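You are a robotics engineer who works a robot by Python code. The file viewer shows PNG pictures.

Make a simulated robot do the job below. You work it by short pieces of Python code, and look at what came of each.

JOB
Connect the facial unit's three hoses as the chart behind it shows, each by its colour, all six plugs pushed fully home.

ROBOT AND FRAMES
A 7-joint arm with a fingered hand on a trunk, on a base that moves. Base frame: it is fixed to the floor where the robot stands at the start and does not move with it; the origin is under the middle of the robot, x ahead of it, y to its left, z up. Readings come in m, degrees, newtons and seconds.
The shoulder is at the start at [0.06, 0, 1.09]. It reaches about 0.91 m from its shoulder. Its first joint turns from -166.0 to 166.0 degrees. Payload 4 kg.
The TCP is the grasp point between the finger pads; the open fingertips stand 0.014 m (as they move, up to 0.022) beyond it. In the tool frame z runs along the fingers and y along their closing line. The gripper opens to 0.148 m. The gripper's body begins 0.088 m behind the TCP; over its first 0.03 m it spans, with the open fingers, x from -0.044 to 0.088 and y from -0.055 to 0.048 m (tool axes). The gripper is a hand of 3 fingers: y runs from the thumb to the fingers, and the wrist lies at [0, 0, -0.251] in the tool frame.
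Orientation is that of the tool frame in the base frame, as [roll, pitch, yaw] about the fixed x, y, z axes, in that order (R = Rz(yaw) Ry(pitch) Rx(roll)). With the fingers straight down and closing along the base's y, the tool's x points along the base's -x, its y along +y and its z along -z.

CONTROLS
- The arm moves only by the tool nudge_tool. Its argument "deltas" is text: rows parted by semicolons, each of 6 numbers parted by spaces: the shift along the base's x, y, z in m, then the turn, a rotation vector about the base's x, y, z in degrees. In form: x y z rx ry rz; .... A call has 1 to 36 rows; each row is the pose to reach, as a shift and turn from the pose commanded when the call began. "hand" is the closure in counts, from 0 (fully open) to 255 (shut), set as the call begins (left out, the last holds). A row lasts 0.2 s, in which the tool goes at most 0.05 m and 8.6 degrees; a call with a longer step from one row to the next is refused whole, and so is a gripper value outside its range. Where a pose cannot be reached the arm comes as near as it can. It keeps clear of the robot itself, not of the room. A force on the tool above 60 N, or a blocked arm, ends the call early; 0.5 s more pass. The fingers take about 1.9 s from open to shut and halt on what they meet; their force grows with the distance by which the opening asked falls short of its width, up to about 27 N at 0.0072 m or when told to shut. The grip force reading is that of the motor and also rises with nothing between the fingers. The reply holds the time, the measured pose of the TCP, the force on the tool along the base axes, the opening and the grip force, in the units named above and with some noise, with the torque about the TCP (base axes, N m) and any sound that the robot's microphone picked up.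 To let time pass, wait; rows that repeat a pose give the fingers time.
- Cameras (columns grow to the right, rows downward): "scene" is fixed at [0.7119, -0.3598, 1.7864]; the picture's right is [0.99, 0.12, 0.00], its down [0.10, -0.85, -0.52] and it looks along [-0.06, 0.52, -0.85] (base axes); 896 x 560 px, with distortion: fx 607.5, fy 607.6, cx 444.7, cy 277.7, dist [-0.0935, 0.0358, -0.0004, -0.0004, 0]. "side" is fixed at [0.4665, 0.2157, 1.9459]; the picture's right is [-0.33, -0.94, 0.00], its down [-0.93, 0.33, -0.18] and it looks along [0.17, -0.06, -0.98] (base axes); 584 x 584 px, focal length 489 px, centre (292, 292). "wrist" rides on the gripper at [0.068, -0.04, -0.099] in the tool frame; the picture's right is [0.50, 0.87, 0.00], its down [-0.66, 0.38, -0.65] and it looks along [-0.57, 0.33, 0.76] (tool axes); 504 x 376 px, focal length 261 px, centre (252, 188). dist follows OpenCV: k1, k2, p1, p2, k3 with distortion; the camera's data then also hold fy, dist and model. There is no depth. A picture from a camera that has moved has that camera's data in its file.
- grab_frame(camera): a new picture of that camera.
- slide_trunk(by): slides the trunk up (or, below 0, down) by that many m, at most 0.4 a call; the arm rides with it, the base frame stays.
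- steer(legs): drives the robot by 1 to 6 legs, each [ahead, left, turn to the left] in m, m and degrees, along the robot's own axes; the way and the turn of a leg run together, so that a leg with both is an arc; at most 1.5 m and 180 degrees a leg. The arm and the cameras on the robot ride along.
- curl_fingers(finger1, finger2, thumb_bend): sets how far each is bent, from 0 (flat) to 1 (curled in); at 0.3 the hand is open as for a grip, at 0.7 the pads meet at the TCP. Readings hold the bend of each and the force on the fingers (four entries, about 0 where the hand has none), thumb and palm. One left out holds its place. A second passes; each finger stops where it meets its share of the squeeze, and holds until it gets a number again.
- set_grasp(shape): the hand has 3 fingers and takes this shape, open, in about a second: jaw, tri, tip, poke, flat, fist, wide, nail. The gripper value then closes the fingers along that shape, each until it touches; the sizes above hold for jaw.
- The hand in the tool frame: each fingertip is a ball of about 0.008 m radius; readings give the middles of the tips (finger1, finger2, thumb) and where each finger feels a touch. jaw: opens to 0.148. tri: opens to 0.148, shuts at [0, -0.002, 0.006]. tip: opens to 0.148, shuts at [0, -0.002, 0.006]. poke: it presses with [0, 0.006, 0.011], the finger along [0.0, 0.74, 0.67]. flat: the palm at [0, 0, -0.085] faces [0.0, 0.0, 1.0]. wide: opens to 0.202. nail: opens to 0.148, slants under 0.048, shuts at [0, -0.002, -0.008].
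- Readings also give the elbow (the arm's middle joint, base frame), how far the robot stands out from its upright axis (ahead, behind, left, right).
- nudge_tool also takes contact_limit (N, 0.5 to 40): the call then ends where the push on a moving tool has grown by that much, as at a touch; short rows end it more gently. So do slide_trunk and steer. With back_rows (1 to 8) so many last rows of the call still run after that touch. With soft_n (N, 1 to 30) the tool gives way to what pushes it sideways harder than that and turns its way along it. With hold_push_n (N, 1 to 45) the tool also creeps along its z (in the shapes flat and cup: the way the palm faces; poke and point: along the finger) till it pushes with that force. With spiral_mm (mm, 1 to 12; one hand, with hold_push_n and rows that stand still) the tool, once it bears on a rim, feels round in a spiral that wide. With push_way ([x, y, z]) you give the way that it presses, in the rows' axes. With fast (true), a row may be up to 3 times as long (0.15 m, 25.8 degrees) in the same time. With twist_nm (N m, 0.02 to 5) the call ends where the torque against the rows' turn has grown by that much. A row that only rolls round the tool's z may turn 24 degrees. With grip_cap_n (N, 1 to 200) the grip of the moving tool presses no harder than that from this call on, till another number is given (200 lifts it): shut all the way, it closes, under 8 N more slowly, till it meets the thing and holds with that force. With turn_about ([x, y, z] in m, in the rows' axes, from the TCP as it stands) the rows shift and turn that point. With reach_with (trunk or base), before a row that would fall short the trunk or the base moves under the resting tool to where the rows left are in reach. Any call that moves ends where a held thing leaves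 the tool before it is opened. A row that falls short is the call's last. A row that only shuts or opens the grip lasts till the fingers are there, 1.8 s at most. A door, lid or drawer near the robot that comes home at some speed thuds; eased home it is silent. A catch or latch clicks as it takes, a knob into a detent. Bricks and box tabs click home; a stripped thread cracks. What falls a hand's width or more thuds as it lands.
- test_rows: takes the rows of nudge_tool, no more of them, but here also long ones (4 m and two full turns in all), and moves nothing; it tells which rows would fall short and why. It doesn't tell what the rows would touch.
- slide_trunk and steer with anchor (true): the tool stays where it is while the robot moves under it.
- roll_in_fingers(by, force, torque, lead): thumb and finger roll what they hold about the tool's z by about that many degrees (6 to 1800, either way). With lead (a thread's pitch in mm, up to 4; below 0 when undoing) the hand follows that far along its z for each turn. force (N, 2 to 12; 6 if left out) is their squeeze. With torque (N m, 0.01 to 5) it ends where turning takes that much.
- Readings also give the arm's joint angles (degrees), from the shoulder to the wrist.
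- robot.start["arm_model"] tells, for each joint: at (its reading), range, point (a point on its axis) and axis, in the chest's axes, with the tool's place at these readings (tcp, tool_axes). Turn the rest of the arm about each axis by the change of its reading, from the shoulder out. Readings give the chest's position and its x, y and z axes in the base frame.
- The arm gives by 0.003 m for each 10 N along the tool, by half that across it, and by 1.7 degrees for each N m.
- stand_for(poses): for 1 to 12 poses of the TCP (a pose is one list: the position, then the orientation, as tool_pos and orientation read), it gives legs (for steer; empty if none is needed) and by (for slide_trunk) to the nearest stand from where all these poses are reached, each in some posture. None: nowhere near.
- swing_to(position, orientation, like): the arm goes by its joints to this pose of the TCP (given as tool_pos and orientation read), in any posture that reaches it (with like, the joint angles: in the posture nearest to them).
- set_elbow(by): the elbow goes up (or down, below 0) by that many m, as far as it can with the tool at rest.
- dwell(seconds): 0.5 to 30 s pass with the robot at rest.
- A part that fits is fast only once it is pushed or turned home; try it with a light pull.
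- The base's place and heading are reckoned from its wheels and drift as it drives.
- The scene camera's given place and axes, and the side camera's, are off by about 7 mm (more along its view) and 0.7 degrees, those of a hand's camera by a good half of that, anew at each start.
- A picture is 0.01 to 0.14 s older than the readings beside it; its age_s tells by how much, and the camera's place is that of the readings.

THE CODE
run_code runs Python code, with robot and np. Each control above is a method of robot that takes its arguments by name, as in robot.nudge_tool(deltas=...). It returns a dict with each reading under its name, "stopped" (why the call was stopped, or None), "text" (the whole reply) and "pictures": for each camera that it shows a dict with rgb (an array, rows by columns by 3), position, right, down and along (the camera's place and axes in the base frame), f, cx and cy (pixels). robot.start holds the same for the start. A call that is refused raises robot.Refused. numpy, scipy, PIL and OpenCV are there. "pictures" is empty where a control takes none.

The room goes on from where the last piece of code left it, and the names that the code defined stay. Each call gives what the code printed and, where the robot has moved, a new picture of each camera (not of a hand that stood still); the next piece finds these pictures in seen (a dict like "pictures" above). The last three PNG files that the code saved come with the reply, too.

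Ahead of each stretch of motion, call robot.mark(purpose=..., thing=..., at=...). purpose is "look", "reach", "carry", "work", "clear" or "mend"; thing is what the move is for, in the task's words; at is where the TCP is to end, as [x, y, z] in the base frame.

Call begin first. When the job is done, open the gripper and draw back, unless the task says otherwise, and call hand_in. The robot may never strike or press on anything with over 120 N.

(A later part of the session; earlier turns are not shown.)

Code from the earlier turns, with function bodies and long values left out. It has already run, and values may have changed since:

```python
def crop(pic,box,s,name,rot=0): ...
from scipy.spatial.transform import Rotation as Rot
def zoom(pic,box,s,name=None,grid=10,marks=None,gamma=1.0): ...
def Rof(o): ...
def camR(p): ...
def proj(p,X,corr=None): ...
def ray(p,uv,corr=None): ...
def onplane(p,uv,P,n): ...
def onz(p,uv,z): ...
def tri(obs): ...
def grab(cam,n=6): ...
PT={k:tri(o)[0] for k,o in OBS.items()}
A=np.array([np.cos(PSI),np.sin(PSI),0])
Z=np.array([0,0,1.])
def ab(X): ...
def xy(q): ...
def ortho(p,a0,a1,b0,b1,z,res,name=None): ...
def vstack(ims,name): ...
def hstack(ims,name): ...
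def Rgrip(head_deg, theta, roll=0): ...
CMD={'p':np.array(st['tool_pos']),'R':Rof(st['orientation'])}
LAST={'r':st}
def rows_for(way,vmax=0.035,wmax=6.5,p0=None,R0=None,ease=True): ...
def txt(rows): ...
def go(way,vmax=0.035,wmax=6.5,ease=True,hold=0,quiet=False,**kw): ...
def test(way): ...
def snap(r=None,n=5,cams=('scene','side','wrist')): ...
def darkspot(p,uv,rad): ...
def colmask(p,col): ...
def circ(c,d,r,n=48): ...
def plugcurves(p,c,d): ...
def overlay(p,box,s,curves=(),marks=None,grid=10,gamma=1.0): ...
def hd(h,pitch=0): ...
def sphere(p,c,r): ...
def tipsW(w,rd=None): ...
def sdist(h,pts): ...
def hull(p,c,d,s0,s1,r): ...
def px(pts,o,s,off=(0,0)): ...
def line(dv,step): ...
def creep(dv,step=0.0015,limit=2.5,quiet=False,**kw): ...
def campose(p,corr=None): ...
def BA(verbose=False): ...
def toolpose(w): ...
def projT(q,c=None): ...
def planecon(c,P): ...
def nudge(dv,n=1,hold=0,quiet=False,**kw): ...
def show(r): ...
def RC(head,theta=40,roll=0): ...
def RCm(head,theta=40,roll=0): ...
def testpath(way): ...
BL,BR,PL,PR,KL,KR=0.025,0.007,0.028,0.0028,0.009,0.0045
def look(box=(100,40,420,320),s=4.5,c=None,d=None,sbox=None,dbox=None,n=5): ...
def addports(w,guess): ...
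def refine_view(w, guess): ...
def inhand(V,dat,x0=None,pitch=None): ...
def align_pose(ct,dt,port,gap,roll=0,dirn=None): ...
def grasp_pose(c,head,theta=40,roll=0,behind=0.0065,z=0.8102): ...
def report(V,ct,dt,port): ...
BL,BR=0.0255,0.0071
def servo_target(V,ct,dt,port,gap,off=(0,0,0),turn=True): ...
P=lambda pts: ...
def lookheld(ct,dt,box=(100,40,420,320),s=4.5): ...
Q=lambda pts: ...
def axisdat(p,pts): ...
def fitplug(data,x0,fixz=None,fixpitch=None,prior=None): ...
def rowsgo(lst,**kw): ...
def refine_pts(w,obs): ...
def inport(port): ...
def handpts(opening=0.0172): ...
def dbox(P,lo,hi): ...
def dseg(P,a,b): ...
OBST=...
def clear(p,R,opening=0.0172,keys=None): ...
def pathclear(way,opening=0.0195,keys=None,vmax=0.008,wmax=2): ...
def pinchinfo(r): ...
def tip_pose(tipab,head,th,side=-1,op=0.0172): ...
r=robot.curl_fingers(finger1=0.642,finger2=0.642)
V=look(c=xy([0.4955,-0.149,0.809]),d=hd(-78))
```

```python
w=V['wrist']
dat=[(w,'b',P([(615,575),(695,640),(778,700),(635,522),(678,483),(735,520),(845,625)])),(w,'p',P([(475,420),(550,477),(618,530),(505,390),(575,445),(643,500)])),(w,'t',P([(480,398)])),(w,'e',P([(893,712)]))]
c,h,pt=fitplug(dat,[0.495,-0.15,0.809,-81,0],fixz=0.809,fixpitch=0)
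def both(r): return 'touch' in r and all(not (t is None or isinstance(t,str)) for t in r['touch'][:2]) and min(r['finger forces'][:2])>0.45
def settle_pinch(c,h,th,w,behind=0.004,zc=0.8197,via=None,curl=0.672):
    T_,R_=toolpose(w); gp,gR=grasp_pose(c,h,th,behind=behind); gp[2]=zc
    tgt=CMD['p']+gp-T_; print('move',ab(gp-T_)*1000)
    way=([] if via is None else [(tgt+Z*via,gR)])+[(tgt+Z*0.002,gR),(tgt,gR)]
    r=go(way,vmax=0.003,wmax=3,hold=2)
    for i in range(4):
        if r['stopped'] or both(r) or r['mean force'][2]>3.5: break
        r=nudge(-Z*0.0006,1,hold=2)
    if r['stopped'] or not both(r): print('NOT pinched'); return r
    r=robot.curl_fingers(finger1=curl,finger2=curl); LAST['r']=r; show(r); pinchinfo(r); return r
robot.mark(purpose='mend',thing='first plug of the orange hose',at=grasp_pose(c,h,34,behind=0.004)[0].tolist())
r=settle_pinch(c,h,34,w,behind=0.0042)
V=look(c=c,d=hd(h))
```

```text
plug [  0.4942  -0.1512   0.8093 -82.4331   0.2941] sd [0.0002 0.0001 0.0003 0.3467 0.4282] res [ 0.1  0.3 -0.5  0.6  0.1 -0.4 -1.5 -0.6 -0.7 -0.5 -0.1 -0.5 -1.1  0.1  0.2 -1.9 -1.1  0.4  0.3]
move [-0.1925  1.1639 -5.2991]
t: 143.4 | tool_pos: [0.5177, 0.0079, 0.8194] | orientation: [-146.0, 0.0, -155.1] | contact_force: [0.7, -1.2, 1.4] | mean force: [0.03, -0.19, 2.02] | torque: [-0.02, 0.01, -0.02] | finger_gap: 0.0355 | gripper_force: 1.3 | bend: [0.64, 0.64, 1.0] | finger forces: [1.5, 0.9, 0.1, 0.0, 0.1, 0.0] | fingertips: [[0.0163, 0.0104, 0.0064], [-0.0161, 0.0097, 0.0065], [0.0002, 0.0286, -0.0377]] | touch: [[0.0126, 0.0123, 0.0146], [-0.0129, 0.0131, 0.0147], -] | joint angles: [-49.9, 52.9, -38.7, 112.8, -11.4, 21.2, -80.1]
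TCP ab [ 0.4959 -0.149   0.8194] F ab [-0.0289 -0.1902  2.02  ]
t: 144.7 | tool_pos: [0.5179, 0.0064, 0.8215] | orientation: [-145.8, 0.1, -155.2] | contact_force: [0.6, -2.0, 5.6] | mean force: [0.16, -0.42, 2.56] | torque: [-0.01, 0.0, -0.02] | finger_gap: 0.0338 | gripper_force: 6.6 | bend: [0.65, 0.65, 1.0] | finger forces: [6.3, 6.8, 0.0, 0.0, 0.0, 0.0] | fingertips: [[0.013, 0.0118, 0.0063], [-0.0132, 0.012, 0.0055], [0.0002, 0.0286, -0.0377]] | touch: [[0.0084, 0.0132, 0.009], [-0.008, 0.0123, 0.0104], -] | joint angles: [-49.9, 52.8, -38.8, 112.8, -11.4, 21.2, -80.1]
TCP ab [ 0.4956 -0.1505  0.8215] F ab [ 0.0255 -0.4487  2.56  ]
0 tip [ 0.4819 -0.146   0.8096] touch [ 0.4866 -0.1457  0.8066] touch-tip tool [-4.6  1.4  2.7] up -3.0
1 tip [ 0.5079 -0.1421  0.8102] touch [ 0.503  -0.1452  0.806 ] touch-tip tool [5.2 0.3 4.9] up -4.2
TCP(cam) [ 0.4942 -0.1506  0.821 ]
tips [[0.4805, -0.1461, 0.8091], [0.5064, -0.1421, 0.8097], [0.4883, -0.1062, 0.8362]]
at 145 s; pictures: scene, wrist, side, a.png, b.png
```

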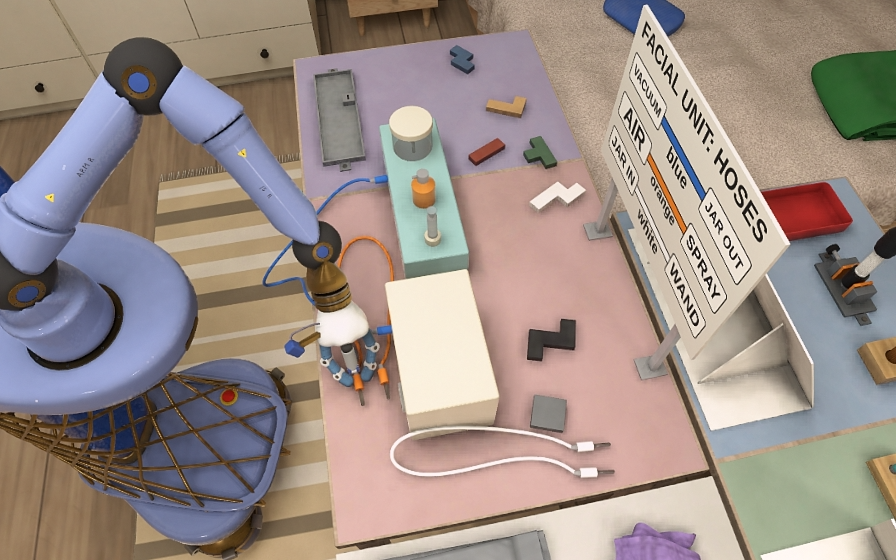

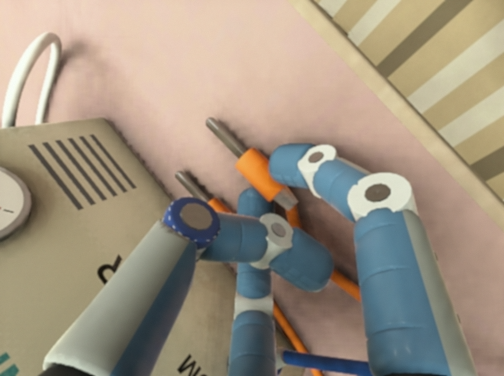

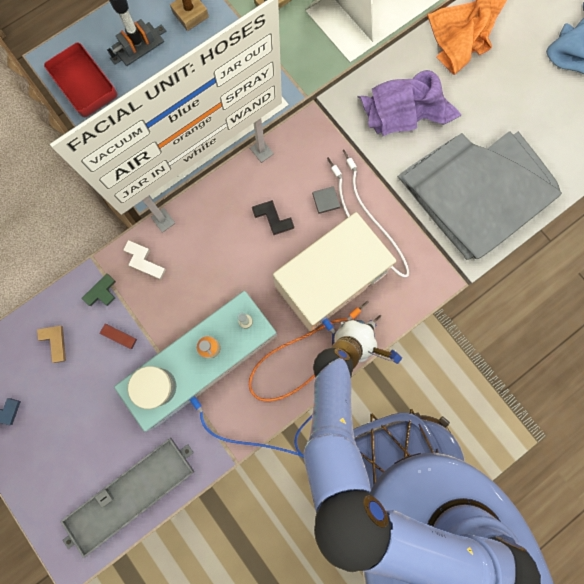

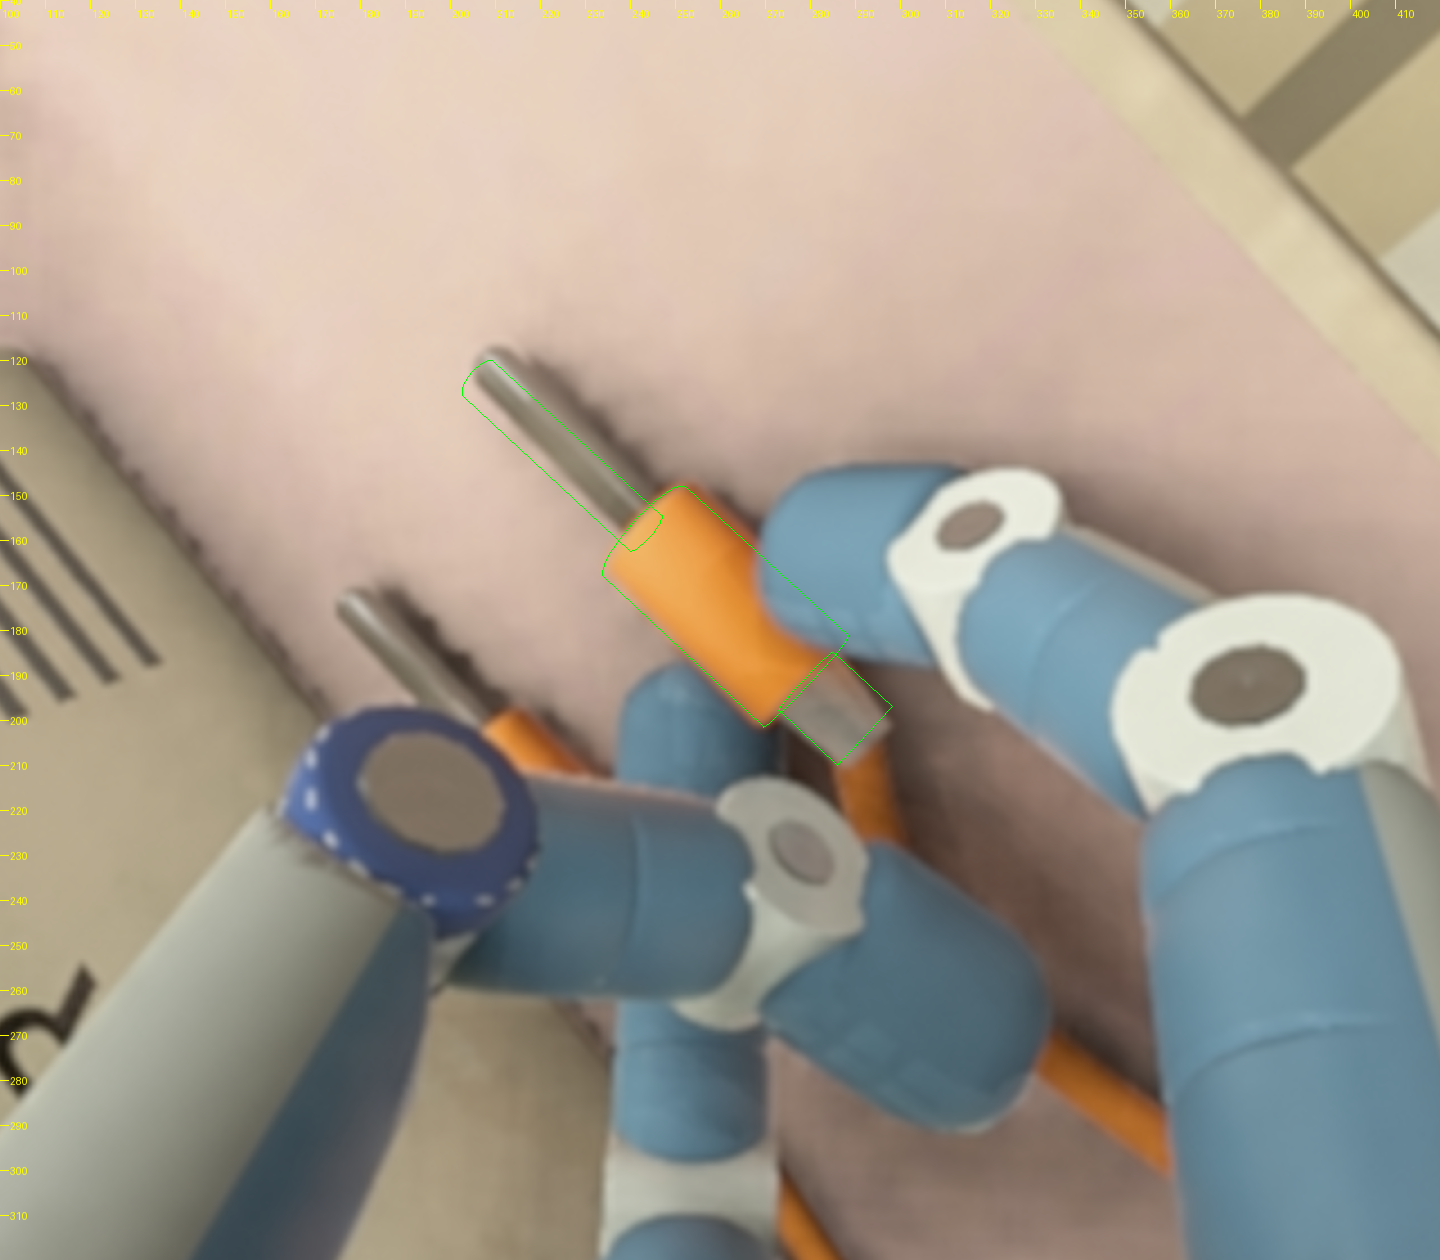

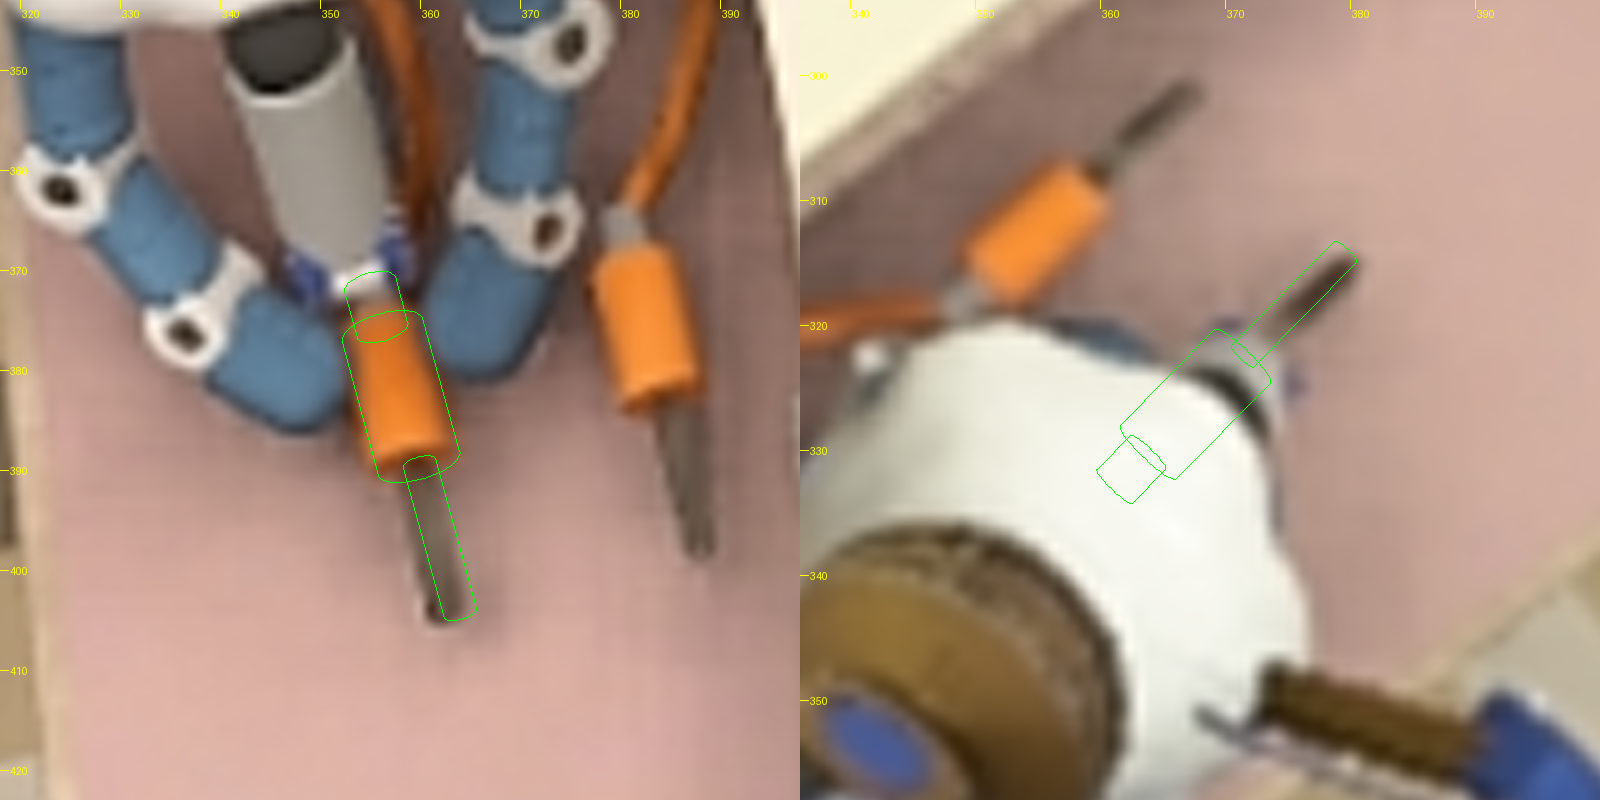

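```python
robot.mark(purpose='carry',thing='first plug of the orange hose',at=(PT['SPRAY']-A*0.058+Z*0.01).tolist())
r=go([(CMD['p']+Z*0.016,CMD['R'])],vmax=0.005); pinchinfo(r)
V=look(c=c+Z*0.016,d=hd(h))
```

```text
t: 146.3 | tool_pos: [0.5167, 0.0092, 0.8361] | orientation: [-146.0, 0.0, -155.0] | contact_force: [0.2, -0.4, 0.2] | torque: [-0.02, 0.02, 0.0] | finger_gap: 0.0329 | gripper_force: 4.1 | bend: [0.64, 0.63, 1.0] | finger forces: [3.8, 3.7, 0.1, 0.0, 0.0, 0.0] | fingertips: [[0.0129, 0.0162, 0.0055], [-0.0138, 0.0159, 0.0074], [0.0002, 0.0286, -0.0377]] | touch: [[0.0072, 0.0158, 0.0074], [-0.0074, 0.0172, 0.0081], -] | joint angles: [-50.5, 50.4, -39.4, 113.4, -12.2, 22.8, -80.6]
TCP ab [ 0.4953 -0.1475  0.8361] F ab [ 0.0697 -0.4418  0.2   ]
0 tip [ 0.4812 -0.1389  0.8225] touch [ 0.487  -0.1395  0.8211] touch-tip tool [-5.7 -0.4  1.9] up -1.4
1 tip [ 0.5078 -0.1367  0.8211] touch [ 0.5014 -0.1369  0.8198] touch-tip tool [6.4 1.3 0.7] up -1.3
TCP(cam) [ 0.4946 -0.1501  0.8362]
tips [[0.4805, -0.1415, 0.8225], [0.5072, -0.1394, 0.8212], [0.4887, -0.1057, 0.8514]]
at 146 s; pictures: scene, wrist, side, a.png, b.png
```

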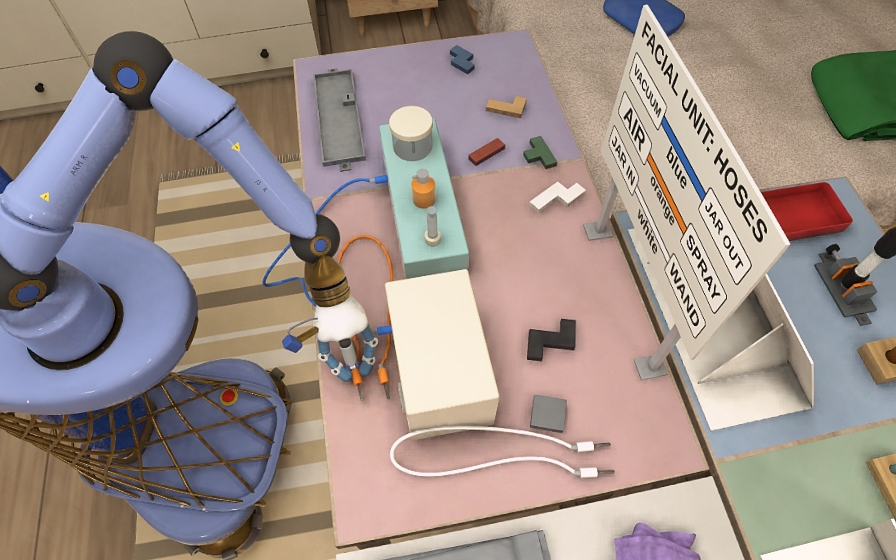

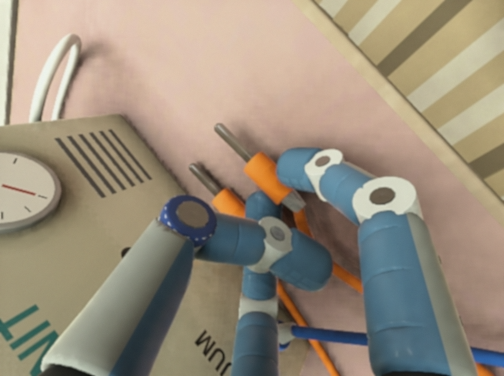

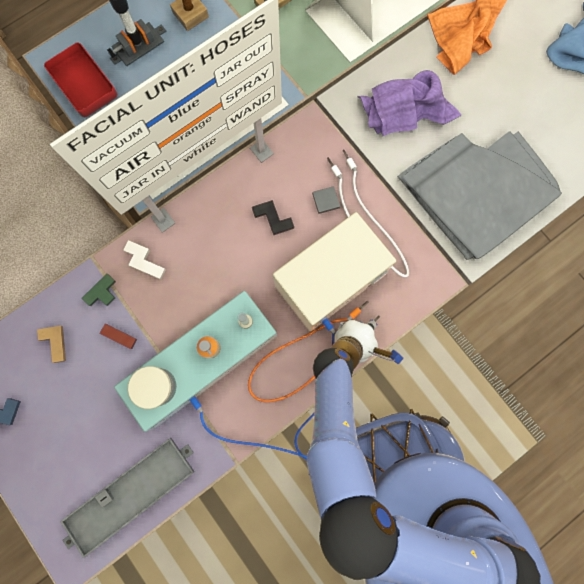

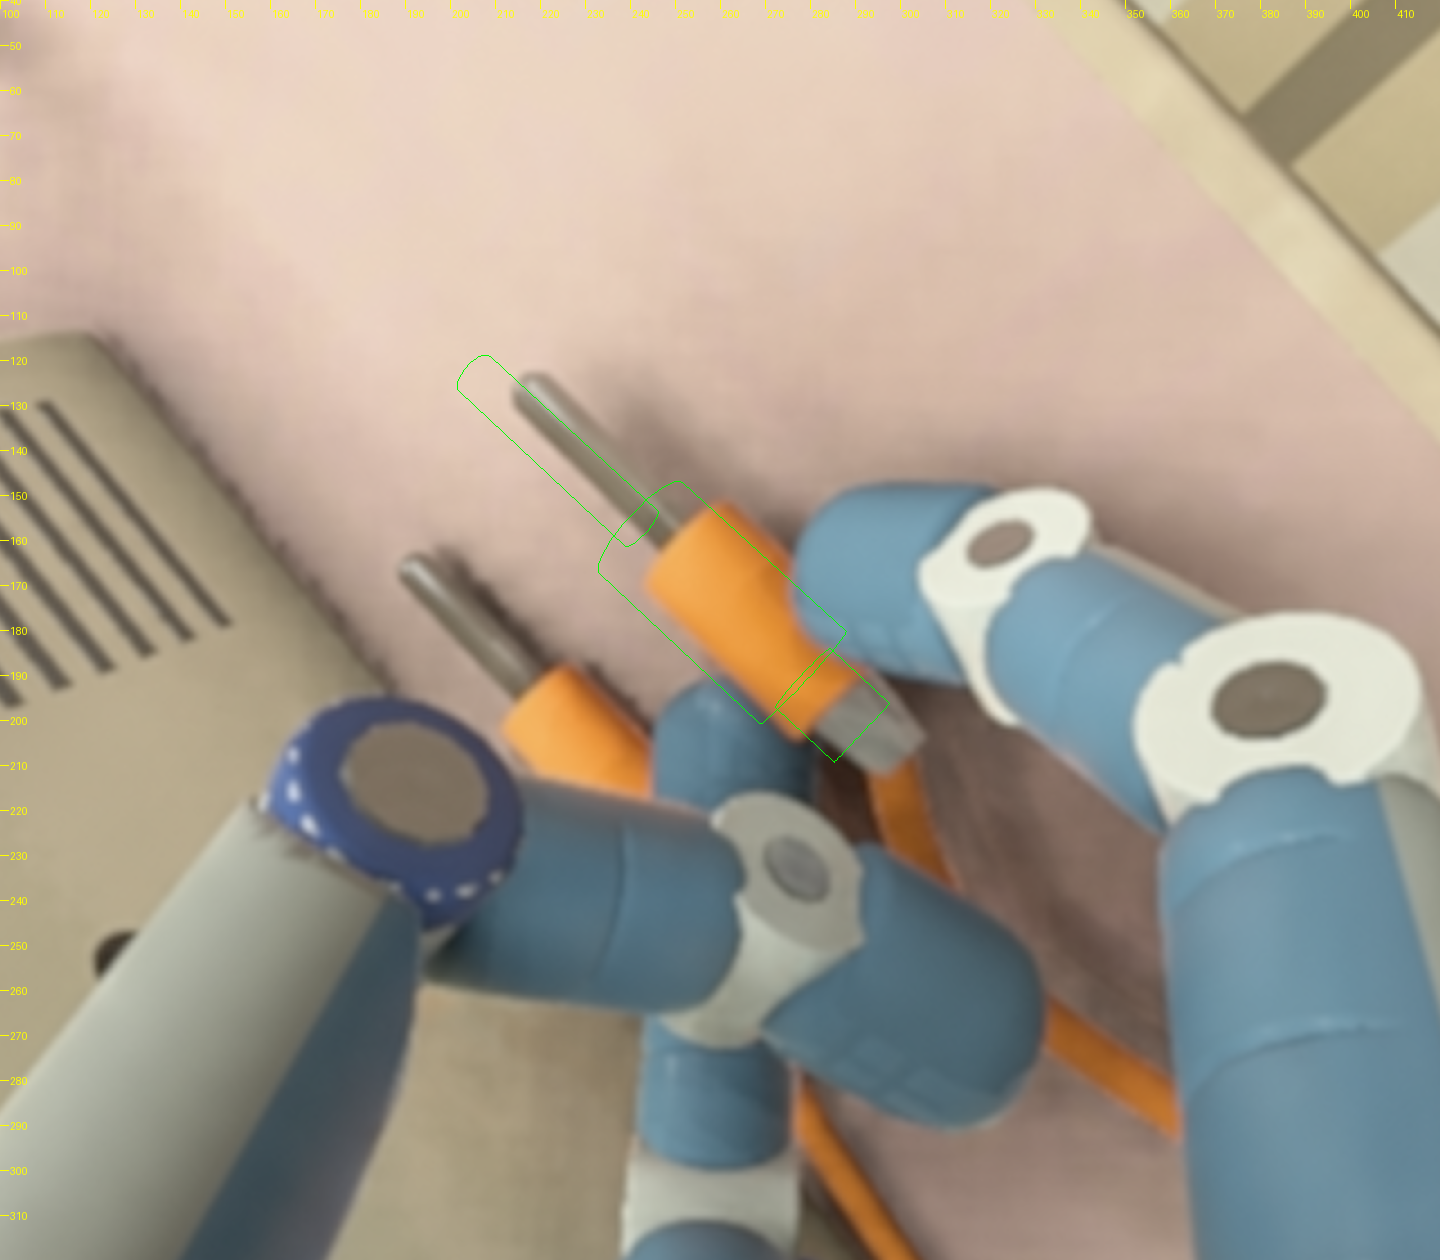

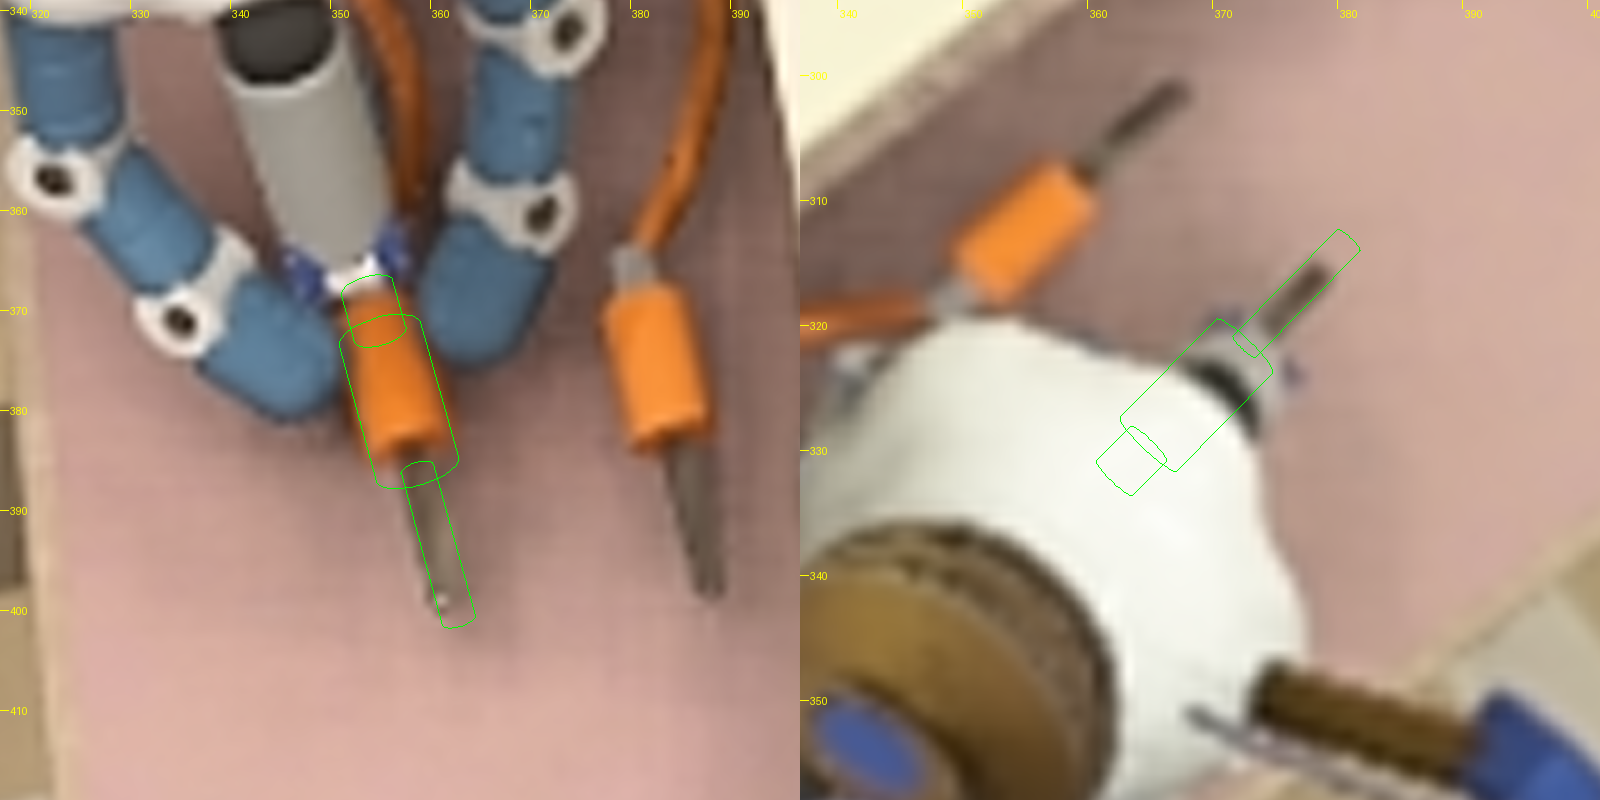

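```python
way=[(xy([0.498,-0.143,0.860]),RC(-50,35)),(xy([0.502,-0.112,0.872]),RC(-10,35)),(xy([0.505,-0.04,0.873]),RC(2,34)),(xy([0.513,0.02,0.870]),RC(3,34))]
r=go(way,vmax=0.012,wmax=5.5); pinchinfo(r)
V=look()
S=V; o1=ortho(S['scene'],0.38,0.66,-0.30,0.42,0.81,0.0006); o2=ortho(S['side'],0.38,0.66,-0.30,0.42,0.81,0.0006); vstack([o1,o2],'c.png')
```

```text
t: 149.5 | tool_pos: [0.5134, 0.0351, 0.8762] | orientation: [-144.9, -0.1, -88.3] | contact_force: [-0.6, -0.4, -0.3] | torque: [0.02, 0.02, -0.03] | finger_gap: 0.0368 | gripper_force: 0.1 | bend: [0.67, 0.67, 1.0] | finger forces: [0.0, 0.0, 0.0, 0.0, 0.0, 0.0] | fingertips: [[0.0117, 0.006, 0.0062], [-0.0081, 0.0136, 0.0044], [0.0008, 0.0285, -0.0391]] | joint angles: [-52.8, 40.3, -52.7, 136.7, -46.7, -30.2, -114.2] | stopped in row 15: the held thing left the tool; the commanded pose is now the measured one
TCP ab [ 0.5    -0.1218  0.8762] F ab [-0.6929 -0.1999 -0.3   ]
no touch
TCP(cam) [ 0.4997 -0.1212  0.8754]
tips [[0.4951, -0.1321, 0.8669], [0.4936, -0.1111, 0.864], [0.4554, -0.1093, 0.891]]
at 150 s; pictures: scene, wrist, side, a.png, b.png, c.png
```

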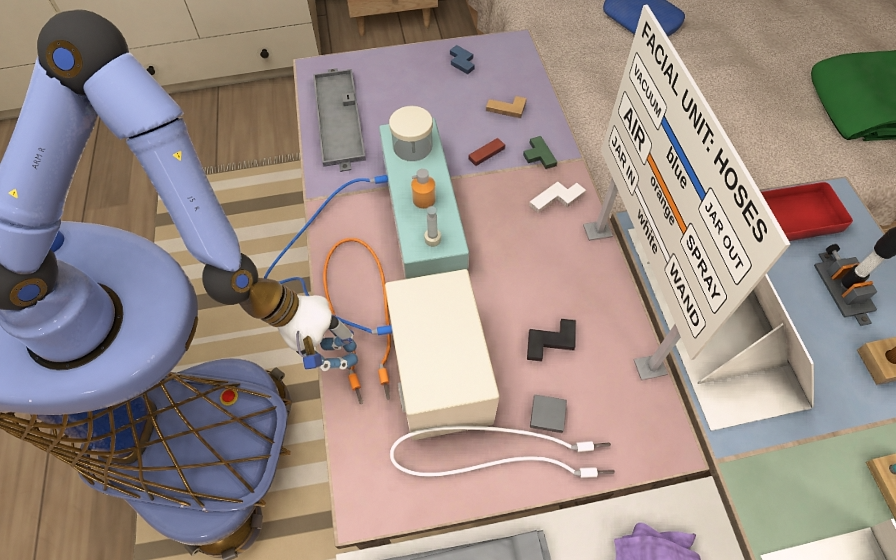

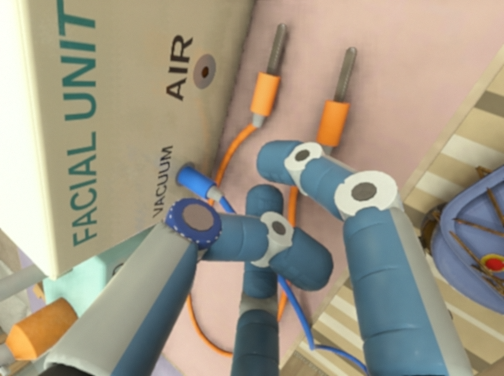

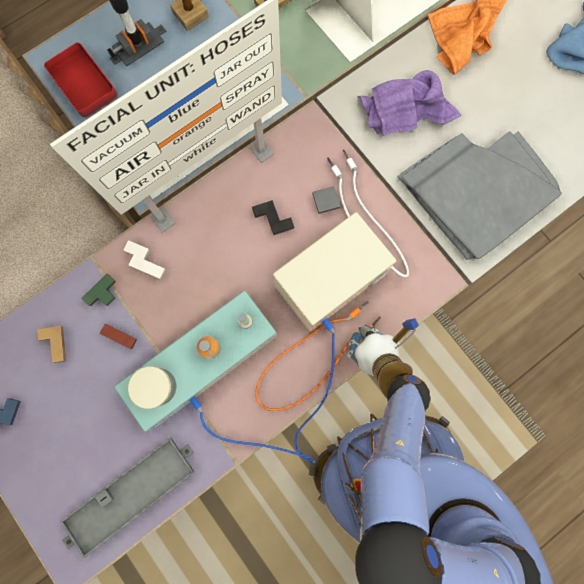

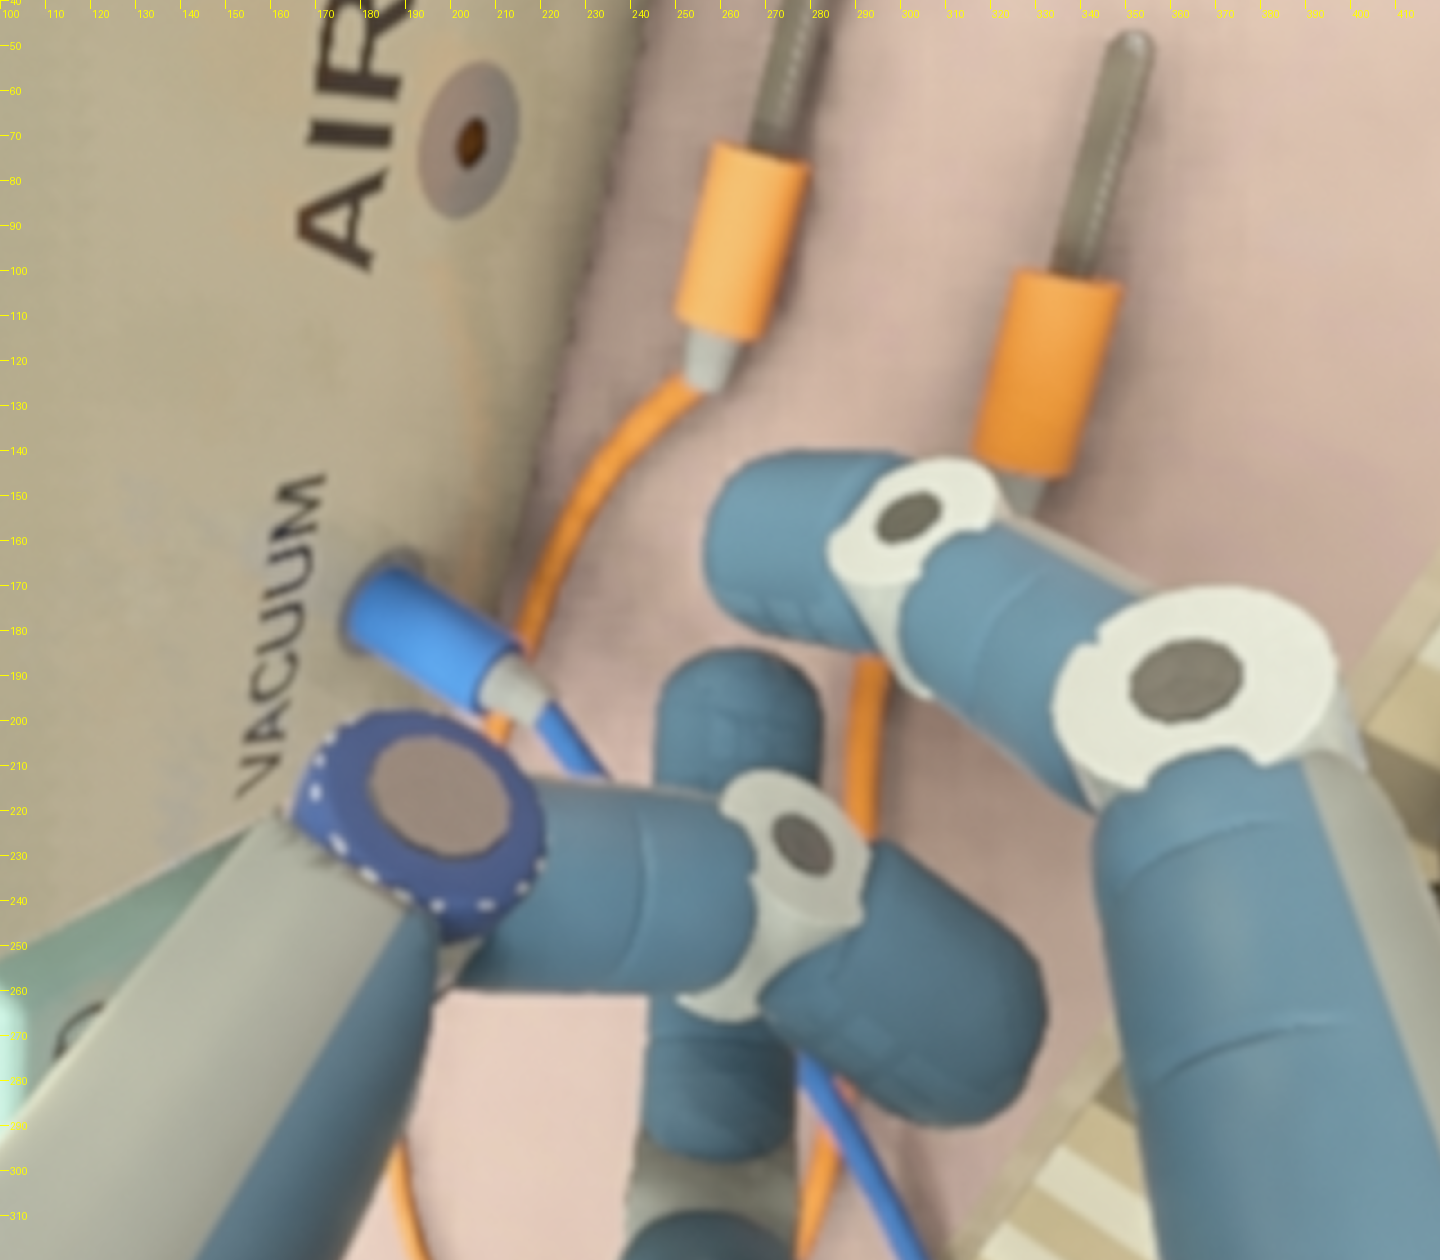

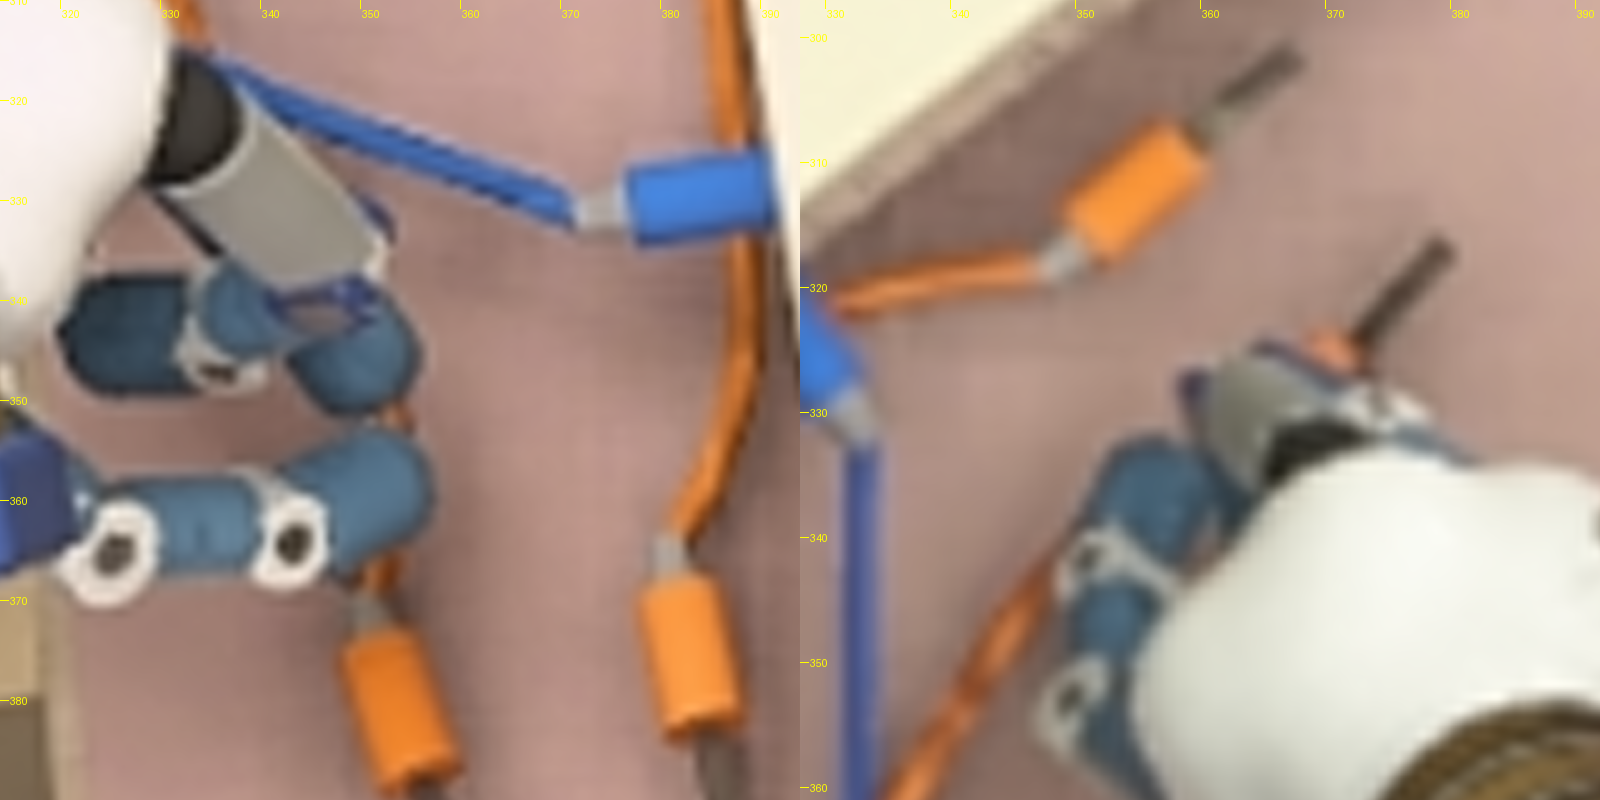

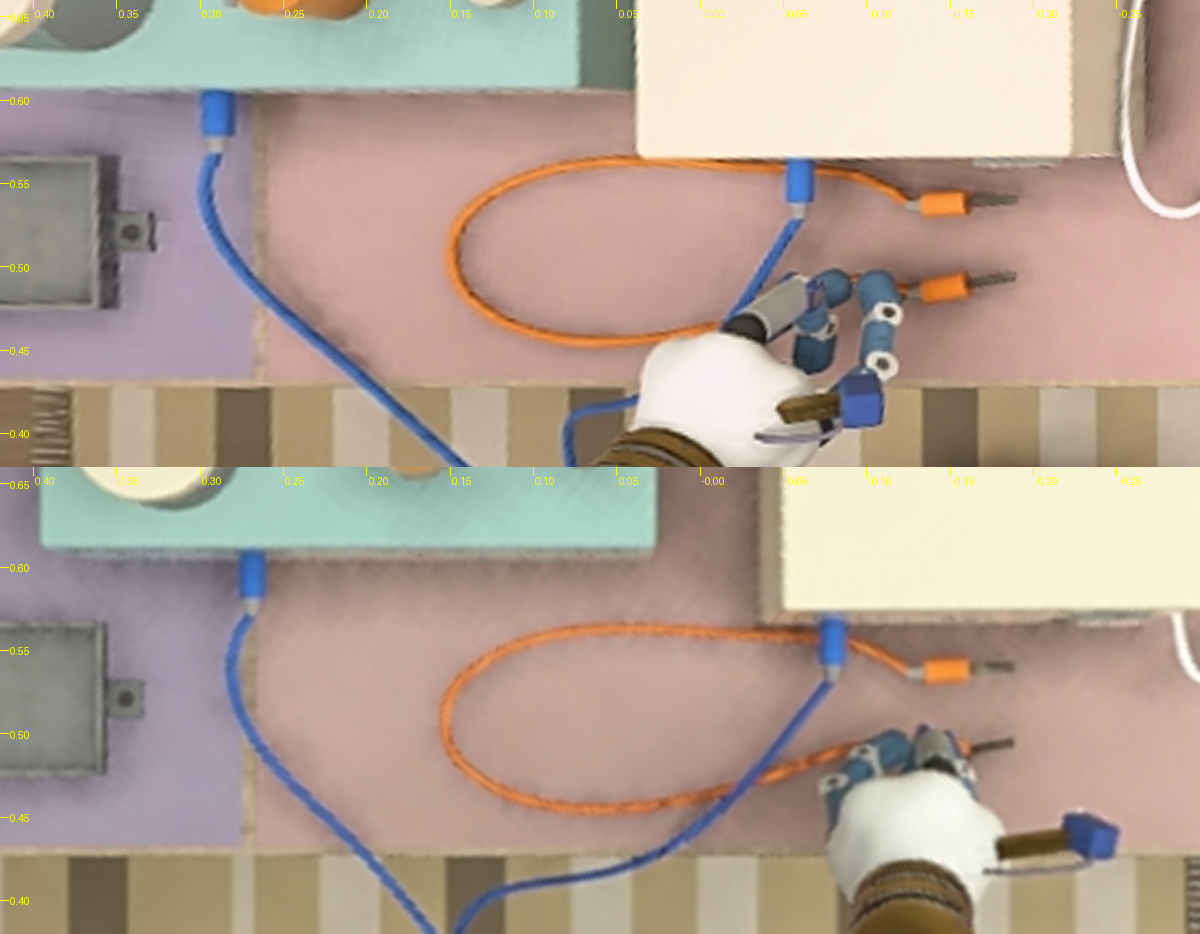

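```python
w=V['wrist']; refine_view(w,[('AIR',6)])
dat=[(w,'b',P([(1012,280),(992,365),(975,445),(1122,290),(1097,380),(1073,468),(1065,277),(1020,470)])),(w,'p',P([(1108,60),(1080,160),(1055,255),(1153,70),(1122,175),(1097,265)])),(w,'t',P([(1135,45)]))]
co,ho,_=fitplug(dat,[0.488,-0.148,0.809,-80,0],fixz=0.809,fixpitch=0)
dat=[(w,'b',P([(713,150),(693,240),(677,312),(810,170),(785,255),(758,337),(760,150),(715,330)])),(w,'p',P([(775,10),(752,130),(815,20),(790,140)])),(w,'e',P([(705,387)]))]
ci,hi,_=fitplug(dat,[0.538,-0.147,0.809,-85,0],fixz=0.809,fixpitch=0)
def fingerpts(ang,s):
    e=np.array([np.cos(ang),np.sin(ang),0]); ax=np.array([-e[1],e[0],0]); z=np.array([0,0,1.]); out=[]
    def seg(a,b,ra,rb,n=6):
        for t in np.linspace(0,1,n): out.append(np.r_[a*(1-t)+b*t,ra*(1-t)+rb*t])
    tip=e*s+z*0.006; dj=e*(0.0253+0.85*(s-0.0095))-z*0.011; mj=e*(0.0394+0.45*(s-0.0095))-z*0.046; bj=e*0.031-z*0.09
    seg(tip,dj,0.008,0.009); seg(dj,mj,0.010,0.011); seg(mj,bj,0.012,0.013)
    for sg in (1,-1):
        for a in np.linspace(0,2*np.pi,10,endpoint=False):
            u=e*np.cos(a)+z*np.sin(a)
            out.append(np.r_[mj+sg*ax*0.0138+u*0.0105,0.001]); out.append(np.r_[dj+sg*ax*0.008+u*0.008,0.001])
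    return out
def hand3(sf,st):
    out=fingerpts(np.radians(30),sf)+fingerpts(np.radians(150),sf)+fingerpts(np.radians(-90),st)
    for a in np.linspace(0,2*np.pi,16,endpoint=False):
        for z in (-0.10,-0.125): out.append([0.033*np.cos(a),0.037*np.sin(a),z,0.012])
    for t in np.linspace(0,1,6): out.append([0,0,-0.14-0.11*t,0.038]); out.append(list(np.array([0.074,-0.044,-0.108])*(1-t)+np.array([0.03,-0.02,-0.14])*t)+[0.008])
    out+= [[0.068,-0.04,-0.099,0.017],[0.074,-0.044,-0.108,0.017]]
    return np.array(out,float)
_hp=handpts
def handpts(opening=0.0172): return hand3(*opening) if isinstance(opening,tuple) else _hp(opening)
G3=np.array([0,-0.0105,0.006])
def grasp3(c,head,th=13,roll=2.5,delta=0.007,ztip=0.8095):
    R=Rgrip(head,th,roll); p=np.array([c[0],c[1],0])-hd(head)*delta-R@G3
    p[2]=ztip-(R@np.array([0.0084,0.005,0.006]))[2]; return p,R
ai=ab(ci); OBST.pop('outer',None)
for th in (10,13,16):
    p,R=grasp3(co,ho,th); ct3=R.T@(co-p); dt3=R.T@hd(ho)
    tips=np.array([[0.0084,0.005,0.006],[-0.0084,0.005,0.006],[0,-0.0226,0.006]])@R.T+p
    print(th,'tip z',tips[:,2].round(4),clear(p,R,(0.0097,0.031),['unit','vac','vacboot','inner']))
    for port,k in (('AIR',['unit','gauge','vac']),('SPRAY',['teal','tops'])):
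        Ra=Rgrip(0,th,2.5); pa=PT[port]-Ra@(ct3+dt3*(BL/2+PL)); print('   at face',port,clear(pa,Ra,(0.0097,0.0226),k))
```

```text
view corr mm [0.207  0.8421 0.3401] [-0.09  0.11]
plug [  0.4882  -0.1477   0.8088 -79.7505  -0.2591] sd [0.0001 0.0002 0.0004 0.2887 0.4885] res [ 0.5  0.2 -0.6 -0.5 -0.2  0.2 -0.8 -0.9 -0.3  0.  -0.1  0.2 -0.   0.1 -0.1 -0.  -0.2 -0.3]
plug [  0.5383  -0.1474   0.8091 -85.3569  -0.3403] sd [0.0002 0.0002 0.0004 0.4755 0.4847] res [ 0.2  0.2  0.1  0.3 -0.3 -0.7 -0.1 -0.9  0.5 -0.7 -0.2  0.9  0.5 -1.3  0.1 -0.3]
10 tip z [0.8095 0.8124 0.8098] {'unit': 28.6, 'vac': 21.7, 'vacboot': 15.6, 'inner': 15.4}
   at face AIR {'unit': 5.9, 'gauge': 31.5, 'vac': 38.2}
   at face SPRAY {'teal': 16.0, 'tops': 31.5}
13 tip z [0.8095 0.8133 0.8102] {'unit': 29.6, 'vac': 20.3, 'vacboot': 13.4, 'inner': 16.5}
   at face AIR {'unit': 9.1, 'gauge': 33.3, 'vac': 39.0}
   at face SPRAY {'teal': 18.3, 'tops': 34.7}
16 tip z [0.8095 0.8141 0.8106] {'unit': 30.5, 'vac': 19.1, 'vacboot': 11.3, 'inner': 17.5}
   at face AIR {'unit': 12.4, 'gauge': 34.0, 'vac': 39.9}
   at face SPRAY {'teal': 19.8, 'tops': 37.9}
at 150 s; pictures: none, as the robot has not moved
```

```python
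gp,gR=grasp3(co,ho,13)
def slerpR(R0,R1,f,long=None):
    rv=Rot.from_matrix(R1@R0.T).as_rotvec(); return Rot.from_rotvec(rv*f).as_matrix()@R0
print(np.degrees(Rot.from_matrix(gR@CMD['R'].T).as_rotvec()))
way=[(xy([0.490,-0.13,0.872]),slerpR(CMD['R'],gR,0.35)),(xy([0.492,-0.138,0.855]),slerpR(CMD['R'],gR,0.8)),(gp+Z*0.02,gR)]
print(ab(gp),pathclear(way,(0.031,0.031),['unit','gauge','vac','vacboot'])); t=testpath(way); print(t)
if 'every row is in reach' in t:
    robot.mark(purpose='mend',thing='first plug of the orange hose',at=gp.tolist())
    r=go(way,vmax=0.03,wmax=8,hand=176)
    if not r['stopped']:
        r=robot.curl_fingers(finger1=0.688,finger2=0.688); LAST['r']=r; show(r)
    V=look(c=co,d=hd(ho))
```

```text
[  52.8371   -3.7867 -142.2804]
[ 0.4967 -0.1376  0.817 ] {'unit': 20.5, 'gauge': 30.5, 'vac': 20.8, 'vacboot': 12.9}
every row is in reach
t: 154.2 | tool_pos: [0.5151, 0.0206, 0.8358] | orientation: [177.6, 12.8, 117.0] | contact_force: [-0.6, -0.4, 0.7] | torque: [-0.03, -0.02, -0.01] | finger_gap: 0.0474 | gripper_force: 0.0 | bend: [0.58, 0.58, 0.57] | finger forces: [0.1, 0.0, 0.0, 0.1, 0.0, 0.0] | fingertips: [[0.0273, 0.0156, 0.0058], [-0.0271, 0.0153, 0.0063], [0.0009, -0.0315, 0.0064]] | joint angles: [-35.5, 42.4, -33.2, 112.9, 24.2, 25.4, -37.9]
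TCP ab [ 0.4972 -0.1361  0.8358] F ab [-0.6929 -0.1999  0.7   ]
t: 155.1 | tool_pos: [0.5152, 0.0204, 0.8359] | orientation: [177.4, 12.8, 117.2] | contact_force: [0.0, 0.7, -0.1] | mean force: [-0.19, 0.18, 0.02] | torque: [0.03, 0.02, 0.0] | finger_gap: 0.0239 | gripper_force: 0.1 | bend: [0.68, 0.67, 0.57] | finger forces: [0.1, 0.1, 0.0, 0.1, 0.0, 0.0] | fingertips: [[0.011, 0.0058, 0.0063], [-0.0104, 0.0061, 0.0059], [-0.0001, -0.031, 0.0047]] | joint angles: [-35.5, 42.4, -33.2, 112.9, 24.1, 25.4, -38.0]
TCP ab [ 0.4973 -0.1363  0.8359] F ab [-0.1267  0.229   0.02  ]
TCP(cam) [ 0.4981 -0.1355  0.8363]
tips [[0.5025, -0.1253, 0.828], [0.5063, -0.1457, 0.8331], [0.468, -0.1421, 0.8305]]
at 155 s; pictures: scene, wrist, side, a.png, b.png
```

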